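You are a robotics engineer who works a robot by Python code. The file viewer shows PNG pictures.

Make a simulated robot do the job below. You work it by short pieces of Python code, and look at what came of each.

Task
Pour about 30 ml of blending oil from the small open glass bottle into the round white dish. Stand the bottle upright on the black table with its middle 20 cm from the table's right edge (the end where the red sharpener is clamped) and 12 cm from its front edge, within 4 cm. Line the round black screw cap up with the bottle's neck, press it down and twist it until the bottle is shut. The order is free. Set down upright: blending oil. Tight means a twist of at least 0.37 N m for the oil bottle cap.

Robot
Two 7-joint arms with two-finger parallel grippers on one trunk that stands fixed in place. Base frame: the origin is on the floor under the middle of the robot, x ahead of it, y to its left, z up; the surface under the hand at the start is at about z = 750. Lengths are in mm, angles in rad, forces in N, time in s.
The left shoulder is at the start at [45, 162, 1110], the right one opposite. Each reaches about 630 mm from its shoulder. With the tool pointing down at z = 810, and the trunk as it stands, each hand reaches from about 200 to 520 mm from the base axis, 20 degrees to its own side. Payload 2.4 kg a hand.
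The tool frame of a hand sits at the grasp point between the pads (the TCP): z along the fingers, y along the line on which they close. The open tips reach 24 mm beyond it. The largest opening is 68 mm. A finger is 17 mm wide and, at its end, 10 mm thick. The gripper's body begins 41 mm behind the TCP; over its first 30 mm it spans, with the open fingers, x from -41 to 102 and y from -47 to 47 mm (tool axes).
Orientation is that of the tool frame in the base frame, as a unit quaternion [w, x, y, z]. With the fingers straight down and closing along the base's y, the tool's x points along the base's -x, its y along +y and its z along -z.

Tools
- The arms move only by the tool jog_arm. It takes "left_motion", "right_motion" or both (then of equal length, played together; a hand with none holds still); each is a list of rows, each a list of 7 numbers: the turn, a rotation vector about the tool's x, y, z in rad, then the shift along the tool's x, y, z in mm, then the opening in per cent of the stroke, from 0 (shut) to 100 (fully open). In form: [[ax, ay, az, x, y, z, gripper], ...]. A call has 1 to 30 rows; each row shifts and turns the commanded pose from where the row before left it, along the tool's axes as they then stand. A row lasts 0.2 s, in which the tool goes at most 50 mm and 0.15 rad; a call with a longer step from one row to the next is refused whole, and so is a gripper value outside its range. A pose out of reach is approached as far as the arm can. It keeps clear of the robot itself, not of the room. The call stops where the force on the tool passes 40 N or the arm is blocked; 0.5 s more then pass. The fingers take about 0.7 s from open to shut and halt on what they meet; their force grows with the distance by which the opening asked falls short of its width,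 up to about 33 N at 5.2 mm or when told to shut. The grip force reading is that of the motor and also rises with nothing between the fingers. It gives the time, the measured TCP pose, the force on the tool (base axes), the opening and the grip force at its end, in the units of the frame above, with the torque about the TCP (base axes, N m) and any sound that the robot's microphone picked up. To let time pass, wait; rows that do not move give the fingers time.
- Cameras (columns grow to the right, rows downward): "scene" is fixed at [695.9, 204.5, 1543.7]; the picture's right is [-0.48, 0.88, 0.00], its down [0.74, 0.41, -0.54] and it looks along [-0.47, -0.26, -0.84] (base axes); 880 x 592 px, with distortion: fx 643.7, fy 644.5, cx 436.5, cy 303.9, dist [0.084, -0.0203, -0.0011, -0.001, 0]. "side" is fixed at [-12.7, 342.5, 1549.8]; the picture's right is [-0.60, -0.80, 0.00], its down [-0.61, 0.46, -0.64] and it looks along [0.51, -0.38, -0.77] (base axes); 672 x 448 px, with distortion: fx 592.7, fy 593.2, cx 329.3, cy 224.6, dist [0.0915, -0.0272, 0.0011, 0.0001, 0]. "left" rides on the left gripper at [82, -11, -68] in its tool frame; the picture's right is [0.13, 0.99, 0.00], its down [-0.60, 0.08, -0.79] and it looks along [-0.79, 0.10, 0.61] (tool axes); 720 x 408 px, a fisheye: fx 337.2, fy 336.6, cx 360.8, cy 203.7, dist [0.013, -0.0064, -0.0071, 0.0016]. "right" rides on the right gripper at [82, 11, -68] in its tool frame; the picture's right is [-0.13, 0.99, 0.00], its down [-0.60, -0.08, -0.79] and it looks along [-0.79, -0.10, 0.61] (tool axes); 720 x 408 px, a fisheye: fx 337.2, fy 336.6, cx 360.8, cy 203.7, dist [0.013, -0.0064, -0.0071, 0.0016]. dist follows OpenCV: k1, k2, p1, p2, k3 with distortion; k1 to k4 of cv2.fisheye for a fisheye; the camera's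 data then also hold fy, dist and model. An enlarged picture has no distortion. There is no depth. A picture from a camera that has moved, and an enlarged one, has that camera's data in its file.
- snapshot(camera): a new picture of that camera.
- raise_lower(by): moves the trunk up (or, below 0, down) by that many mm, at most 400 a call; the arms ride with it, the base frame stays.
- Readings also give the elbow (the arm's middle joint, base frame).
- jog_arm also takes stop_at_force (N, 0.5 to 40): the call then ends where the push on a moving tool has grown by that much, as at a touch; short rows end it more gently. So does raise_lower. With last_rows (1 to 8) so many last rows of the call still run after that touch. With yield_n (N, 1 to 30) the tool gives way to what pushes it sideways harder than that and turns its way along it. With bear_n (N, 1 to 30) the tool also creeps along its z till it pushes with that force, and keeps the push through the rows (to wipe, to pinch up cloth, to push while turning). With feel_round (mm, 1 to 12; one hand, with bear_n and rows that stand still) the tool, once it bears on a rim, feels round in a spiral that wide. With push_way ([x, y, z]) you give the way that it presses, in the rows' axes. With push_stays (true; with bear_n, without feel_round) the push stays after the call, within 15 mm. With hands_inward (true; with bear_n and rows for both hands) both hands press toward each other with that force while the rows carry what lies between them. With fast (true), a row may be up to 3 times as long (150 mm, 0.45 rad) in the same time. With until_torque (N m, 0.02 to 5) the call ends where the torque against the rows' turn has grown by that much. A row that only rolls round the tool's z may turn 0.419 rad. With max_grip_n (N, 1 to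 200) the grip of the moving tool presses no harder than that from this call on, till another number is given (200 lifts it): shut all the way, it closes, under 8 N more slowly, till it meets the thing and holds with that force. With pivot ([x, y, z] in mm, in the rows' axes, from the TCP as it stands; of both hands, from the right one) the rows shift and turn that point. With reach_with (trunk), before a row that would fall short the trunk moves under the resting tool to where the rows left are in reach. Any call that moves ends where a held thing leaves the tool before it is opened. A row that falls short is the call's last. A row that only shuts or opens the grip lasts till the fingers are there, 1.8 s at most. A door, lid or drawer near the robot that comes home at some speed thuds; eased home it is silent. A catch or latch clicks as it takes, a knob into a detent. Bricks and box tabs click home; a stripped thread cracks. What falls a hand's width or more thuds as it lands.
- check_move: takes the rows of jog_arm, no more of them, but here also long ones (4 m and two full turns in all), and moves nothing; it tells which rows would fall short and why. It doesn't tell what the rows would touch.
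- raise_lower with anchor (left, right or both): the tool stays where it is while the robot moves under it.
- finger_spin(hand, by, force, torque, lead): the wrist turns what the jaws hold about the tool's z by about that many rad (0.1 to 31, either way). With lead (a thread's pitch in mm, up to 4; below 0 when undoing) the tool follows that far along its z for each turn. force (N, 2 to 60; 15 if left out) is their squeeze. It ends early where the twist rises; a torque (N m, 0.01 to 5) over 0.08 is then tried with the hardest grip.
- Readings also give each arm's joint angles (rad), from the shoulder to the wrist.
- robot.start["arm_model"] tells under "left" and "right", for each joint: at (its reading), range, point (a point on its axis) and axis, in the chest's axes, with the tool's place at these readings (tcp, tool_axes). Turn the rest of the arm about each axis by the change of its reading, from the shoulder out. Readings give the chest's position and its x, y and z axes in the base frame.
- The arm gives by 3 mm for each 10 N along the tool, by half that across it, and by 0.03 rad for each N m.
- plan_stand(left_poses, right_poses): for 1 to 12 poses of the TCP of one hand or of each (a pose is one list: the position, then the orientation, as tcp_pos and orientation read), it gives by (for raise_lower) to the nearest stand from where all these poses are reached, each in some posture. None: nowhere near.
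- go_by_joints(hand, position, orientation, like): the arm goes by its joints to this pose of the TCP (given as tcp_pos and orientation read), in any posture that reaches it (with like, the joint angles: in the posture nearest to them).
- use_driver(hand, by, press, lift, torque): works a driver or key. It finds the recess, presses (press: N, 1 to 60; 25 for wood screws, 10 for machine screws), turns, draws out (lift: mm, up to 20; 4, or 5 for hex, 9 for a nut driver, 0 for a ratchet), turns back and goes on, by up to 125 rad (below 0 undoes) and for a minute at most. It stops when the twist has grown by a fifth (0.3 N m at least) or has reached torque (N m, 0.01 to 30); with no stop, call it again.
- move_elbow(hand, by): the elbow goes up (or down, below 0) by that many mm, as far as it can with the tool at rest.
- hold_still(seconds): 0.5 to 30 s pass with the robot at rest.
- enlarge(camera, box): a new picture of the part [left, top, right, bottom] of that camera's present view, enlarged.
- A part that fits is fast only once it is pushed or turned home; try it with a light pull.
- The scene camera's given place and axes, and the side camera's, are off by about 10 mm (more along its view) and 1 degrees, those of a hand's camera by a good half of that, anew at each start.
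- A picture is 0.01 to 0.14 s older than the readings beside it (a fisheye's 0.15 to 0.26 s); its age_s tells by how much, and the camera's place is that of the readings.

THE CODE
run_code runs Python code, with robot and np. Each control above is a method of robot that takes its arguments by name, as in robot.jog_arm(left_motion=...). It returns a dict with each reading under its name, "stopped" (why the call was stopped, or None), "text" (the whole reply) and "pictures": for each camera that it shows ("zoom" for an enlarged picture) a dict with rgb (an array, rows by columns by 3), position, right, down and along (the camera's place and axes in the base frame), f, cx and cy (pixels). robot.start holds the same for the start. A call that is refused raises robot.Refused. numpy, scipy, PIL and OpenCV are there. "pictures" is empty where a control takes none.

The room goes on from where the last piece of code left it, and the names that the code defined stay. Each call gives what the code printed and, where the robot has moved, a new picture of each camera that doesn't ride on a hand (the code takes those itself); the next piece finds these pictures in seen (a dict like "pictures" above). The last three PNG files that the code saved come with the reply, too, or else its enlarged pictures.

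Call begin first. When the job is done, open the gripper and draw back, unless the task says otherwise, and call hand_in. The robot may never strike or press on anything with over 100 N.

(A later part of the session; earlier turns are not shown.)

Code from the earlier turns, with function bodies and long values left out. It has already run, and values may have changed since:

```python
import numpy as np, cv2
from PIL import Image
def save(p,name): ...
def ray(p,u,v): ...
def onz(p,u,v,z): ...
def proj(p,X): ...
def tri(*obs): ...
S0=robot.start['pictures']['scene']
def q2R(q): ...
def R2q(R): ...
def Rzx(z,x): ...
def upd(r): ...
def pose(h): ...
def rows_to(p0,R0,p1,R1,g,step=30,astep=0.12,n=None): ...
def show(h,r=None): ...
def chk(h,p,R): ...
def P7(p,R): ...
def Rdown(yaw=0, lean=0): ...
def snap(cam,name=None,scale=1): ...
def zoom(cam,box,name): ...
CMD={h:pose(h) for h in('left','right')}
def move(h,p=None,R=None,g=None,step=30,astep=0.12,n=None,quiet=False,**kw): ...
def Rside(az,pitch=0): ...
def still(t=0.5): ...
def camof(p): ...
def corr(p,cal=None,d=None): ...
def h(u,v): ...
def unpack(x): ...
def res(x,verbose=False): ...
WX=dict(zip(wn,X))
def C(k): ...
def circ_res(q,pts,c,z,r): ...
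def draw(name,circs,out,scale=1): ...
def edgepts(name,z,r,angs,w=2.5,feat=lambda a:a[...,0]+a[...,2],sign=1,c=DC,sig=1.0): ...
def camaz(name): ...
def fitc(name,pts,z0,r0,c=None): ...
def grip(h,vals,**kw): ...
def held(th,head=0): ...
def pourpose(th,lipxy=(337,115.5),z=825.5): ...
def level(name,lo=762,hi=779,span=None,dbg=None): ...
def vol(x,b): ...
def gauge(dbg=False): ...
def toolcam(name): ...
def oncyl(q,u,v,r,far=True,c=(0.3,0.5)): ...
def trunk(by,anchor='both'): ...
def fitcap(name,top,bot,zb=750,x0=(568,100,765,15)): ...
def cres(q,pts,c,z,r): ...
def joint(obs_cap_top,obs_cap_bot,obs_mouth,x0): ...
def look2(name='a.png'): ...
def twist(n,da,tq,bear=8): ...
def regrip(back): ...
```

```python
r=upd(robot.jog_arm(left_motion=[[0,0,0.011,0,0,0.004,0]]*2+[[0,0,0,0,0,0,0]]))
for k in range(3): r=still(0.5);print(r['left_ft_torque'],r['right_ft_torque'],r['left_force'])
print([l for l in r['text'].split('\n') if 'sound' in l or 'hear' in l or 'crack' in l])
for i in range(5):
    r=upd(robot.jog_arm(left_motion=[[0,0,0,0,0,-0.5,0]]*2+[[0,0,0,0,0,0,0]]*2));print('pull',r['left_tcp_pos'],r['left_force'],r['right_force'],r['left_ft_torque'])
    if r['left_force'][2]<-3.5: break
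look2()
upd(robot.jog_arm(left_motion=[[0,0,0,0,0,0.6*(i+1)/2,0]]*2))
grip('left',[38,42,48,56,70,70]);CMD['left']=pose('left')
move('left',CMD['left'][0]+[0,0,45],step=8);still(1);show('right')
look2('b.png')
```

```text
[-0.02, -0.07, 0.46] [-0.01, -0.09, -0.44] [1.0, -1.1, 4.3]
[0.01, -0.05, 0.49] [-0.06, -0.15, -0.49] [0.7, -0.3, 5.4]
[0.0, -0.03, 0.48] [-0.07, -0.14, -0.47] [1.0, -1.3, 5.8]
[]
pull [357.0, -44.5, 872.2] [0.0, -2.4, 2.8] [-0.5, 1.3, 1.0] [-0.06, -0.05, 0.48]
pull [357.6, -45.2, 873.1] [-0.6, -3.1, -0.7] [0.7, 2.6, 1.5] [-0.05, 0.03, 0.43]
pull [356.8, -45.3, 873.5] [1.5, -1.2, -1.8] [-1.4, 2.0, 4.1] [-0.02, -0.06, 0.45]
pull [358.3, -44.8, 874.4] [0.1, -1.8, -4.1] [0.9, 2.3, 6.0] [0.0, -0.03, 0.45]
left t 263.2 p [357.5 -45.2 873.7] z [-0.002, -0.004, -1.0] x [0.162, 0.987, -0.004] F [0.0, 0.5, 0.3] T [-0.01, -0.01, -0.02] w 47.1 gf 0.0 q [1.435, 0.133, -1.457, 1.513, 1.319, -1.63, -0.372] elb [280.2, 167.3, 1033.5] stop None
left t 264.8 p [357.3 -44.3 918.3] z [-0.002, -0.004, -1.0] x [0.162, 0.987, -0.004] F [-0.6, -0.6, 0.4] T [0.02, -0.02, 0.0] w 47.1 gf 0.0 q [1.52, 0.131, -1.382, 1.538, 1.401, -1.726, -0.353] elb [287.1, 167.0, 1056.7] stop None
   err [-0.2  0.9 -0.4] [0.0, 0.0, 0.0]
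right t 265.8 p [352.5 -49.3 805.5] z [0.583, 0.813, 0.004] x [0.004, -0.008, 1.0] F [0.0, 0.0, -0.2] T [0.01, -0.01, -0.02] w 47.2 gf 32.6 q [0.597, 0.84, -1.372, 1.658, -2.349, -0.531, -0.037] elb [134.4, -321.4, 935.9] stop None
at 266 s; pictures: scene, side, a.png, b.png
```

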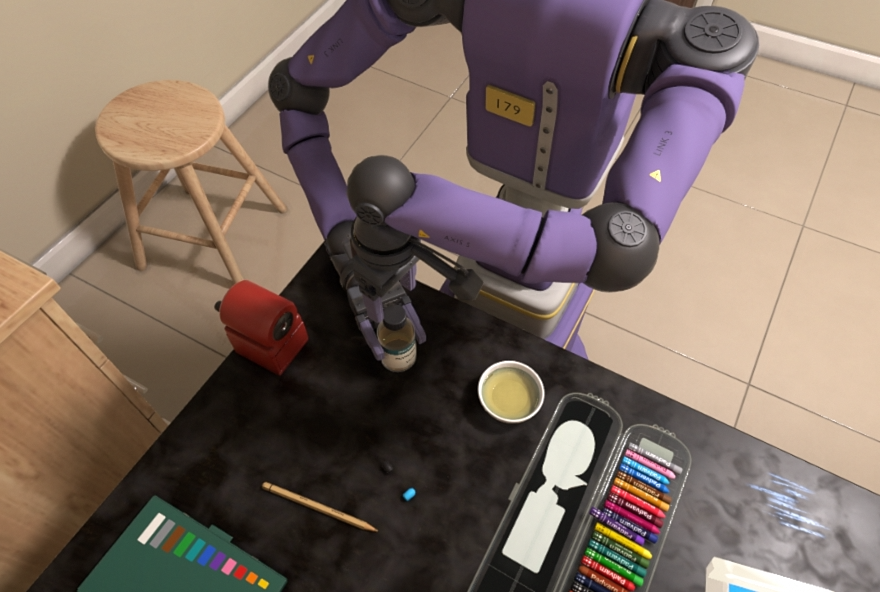

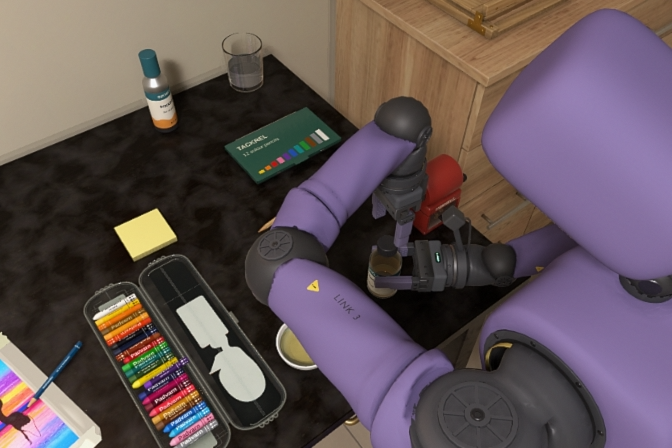

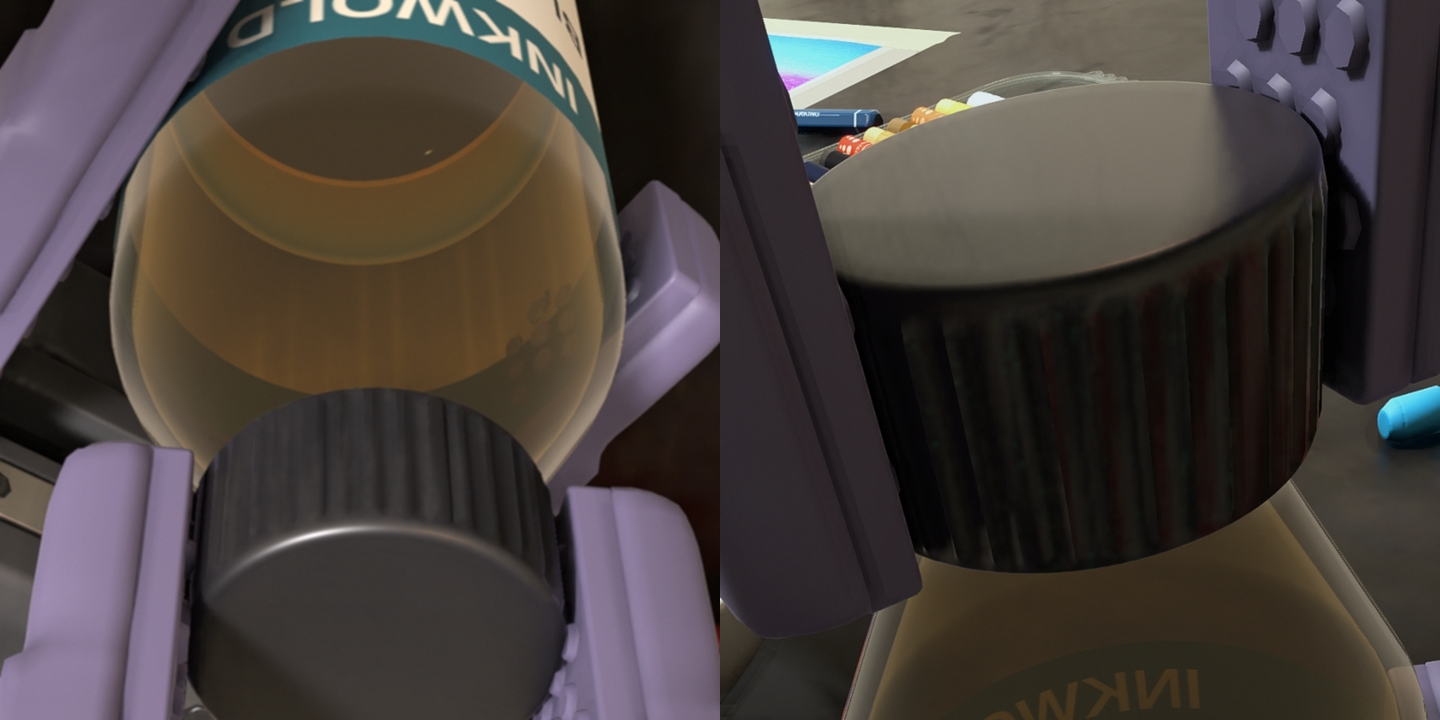

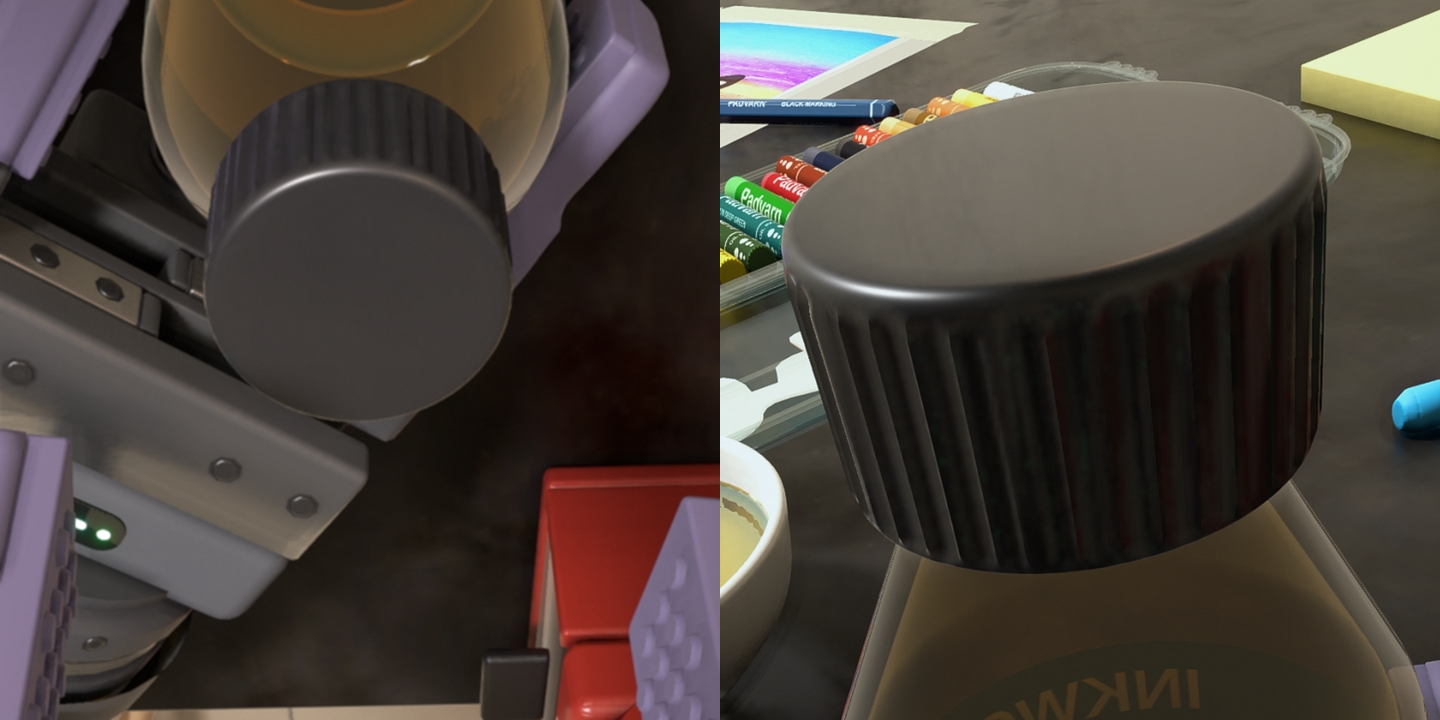

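```python
move('left',[375,40,970],g=100,step=20,quiet=True)
move('left',[380,260,1010],Rdown(-20),step=25)
grip('right',[50,60,66,70,74,80,90,100,100])
p,R=CMD['right'];move('right',p-62*R[:,2]+[0,0,3],step=10,quiet=True)
move('right',[300,-135,930],step=20);still(2)
zoom('scene',[345,290,453,375],'bs3'); zoom('scene',[300,220,620,440],'fin')
S1=snap('scene');d=cv2.absdiff(S1['rgb'],S0['rgb']);Image.fromarray(np.clip(d.astype(int)*2,0,255).astype(np.uint8)).save('diff.png')
```

```text
left t 270.9 p [ 378.7  259.3 1008.5] z [-0.0, -0.002, -1.0] x [-0.941, 0.339, -0.0] F [0.9, -0.4, 0.2] T [0.0, 0.02, 0.06] w 68.0 gf 0.0 q [1.766, 1.061, -1.337, 1.655, 1.639, -1.868, 0.264] elb [184.7, 359.8, 1108.3] stop None
   err [-1.3 -0.7 -1.5] [-0.002, 0.0, 0.003]
right t 273.5 p [352.7 -47.7 805.3] z [0.582, 0.813, 0.006] x [0.001, -0.008, 1.0] F [-0.7, -0.1, 0.0] T [0.05, 0.0, 0.0] w 67.6 gf 0.1 q [0.602, 0.833, -1.379, 1.641, -2.354, -0.543, -0.028] elb [137.9, -320.0, 934.2] stop None
right t 277.1 p [ 301.  -134.8  930.4] z [0.583, 0.813, 0.0] x [0.005, -0.004, 1.0] F [0.2, 0.7, -0.8] T [-0.01, -0.03, -0.03] w 67.6 gf 0.1 q [0.611, 1.51, -1.295, 2.253, -2.258, -0.552, 0.07] elb [71.5, -400.2, 1060.7] stop None
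   err [1.  0.2 0.4] [0.004, 0.005, -0.011]
at 279 s; pictures: scene, side, bs3.png, fin.png, diff.png
```

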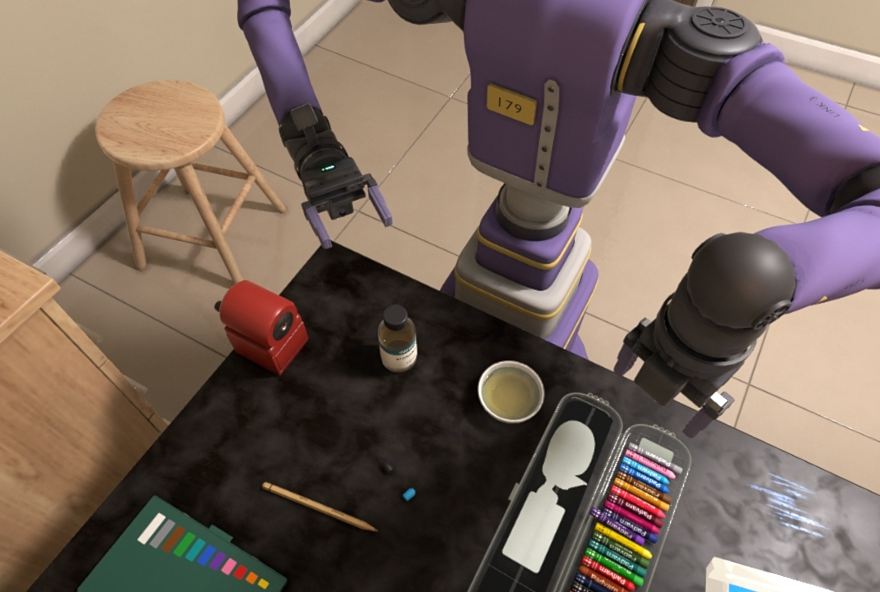

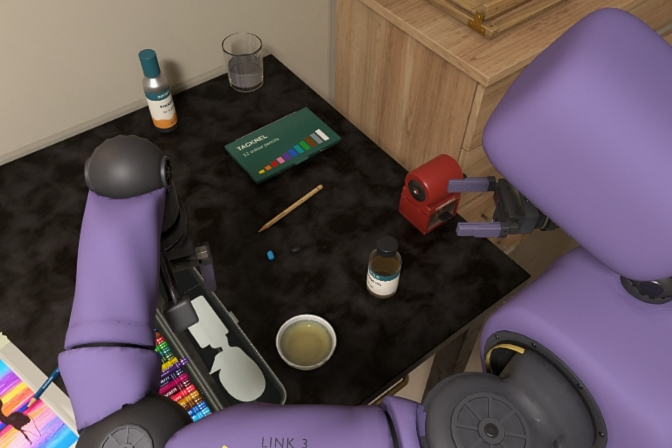

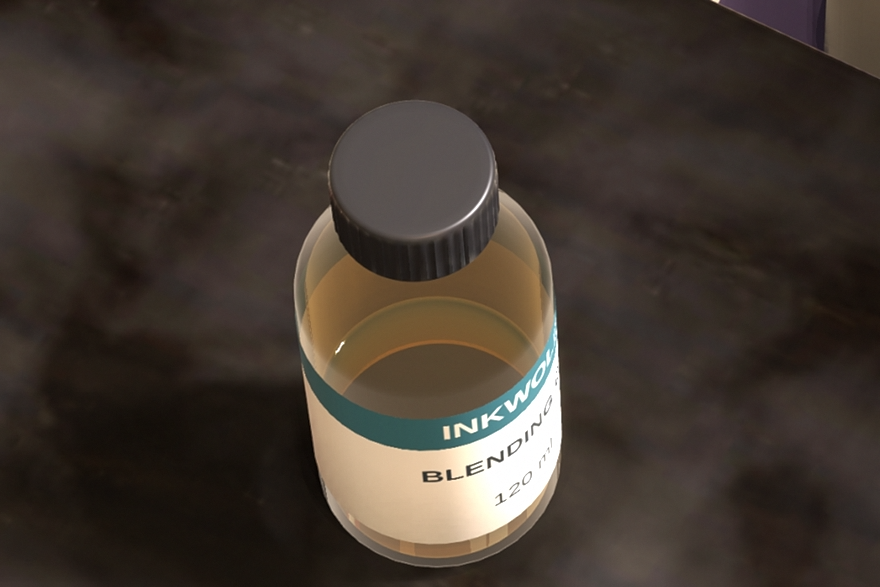

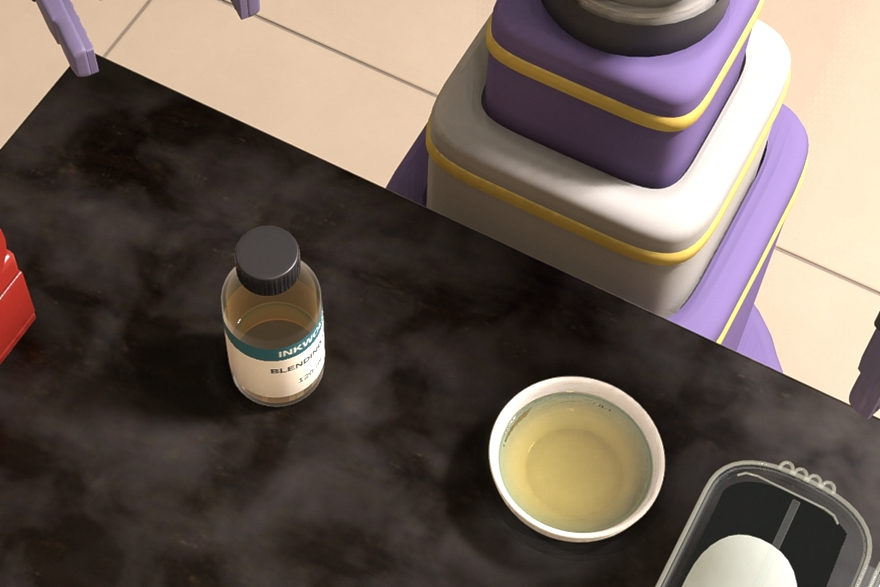

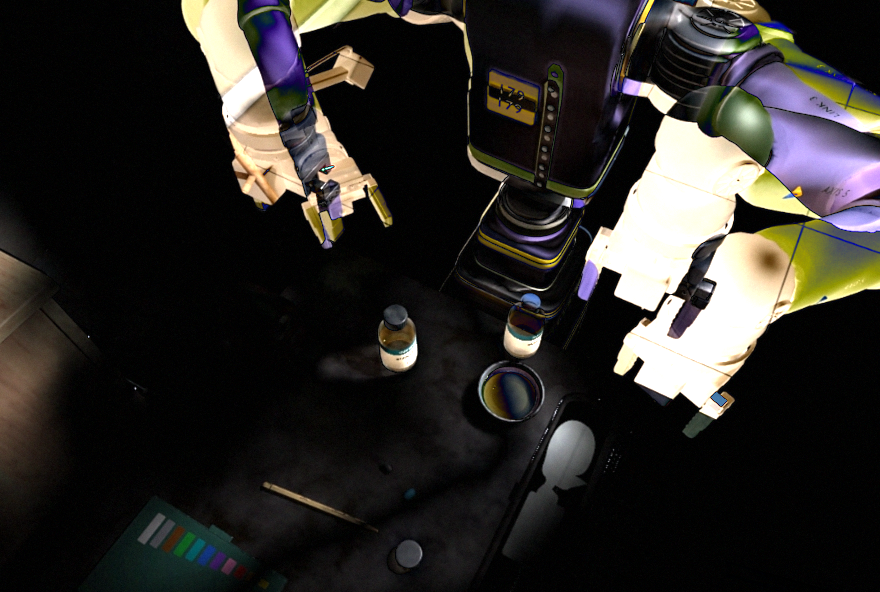

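```python
zoom('side',[340,225,430,304],'bd3')
Xc=onz(C('bs3'),413,170,861.5);print('cap top',Xc, proj(C('bd3'),Xc))
q=C('S0');fe=np.array([onz(q,u,v,750)[:2] for u,v in[(450,297),(600,368)]]);re_=np.array([onz(q,u,v,750)[:2] for u,v in[(170,428),(40,578)]]+[WX['corner'][:2]])
print('from front edge',Xc[0]-fe[:,0].mean(),'from right edge',Xc[1]-re_[:,1].mean())
```

```text
cap top [356.05 -41.13 861.5 ] [[351.45 107.32]]
from front edge 117.87378404293392 from right edge 203.4585868073608
at 279 s; pictures: bd3.png
```

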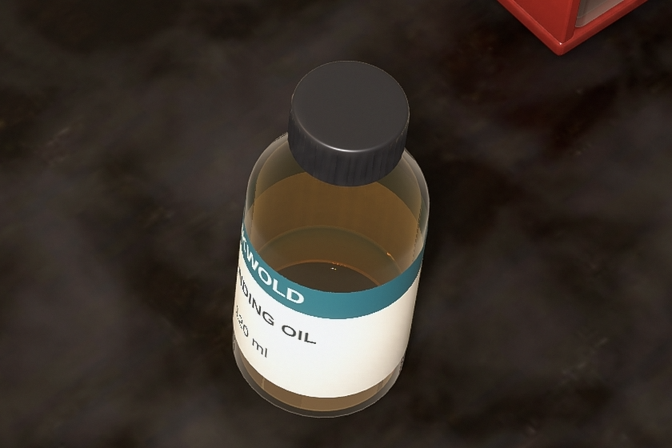

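Request:
hand_in()

```text
Handed in.
```

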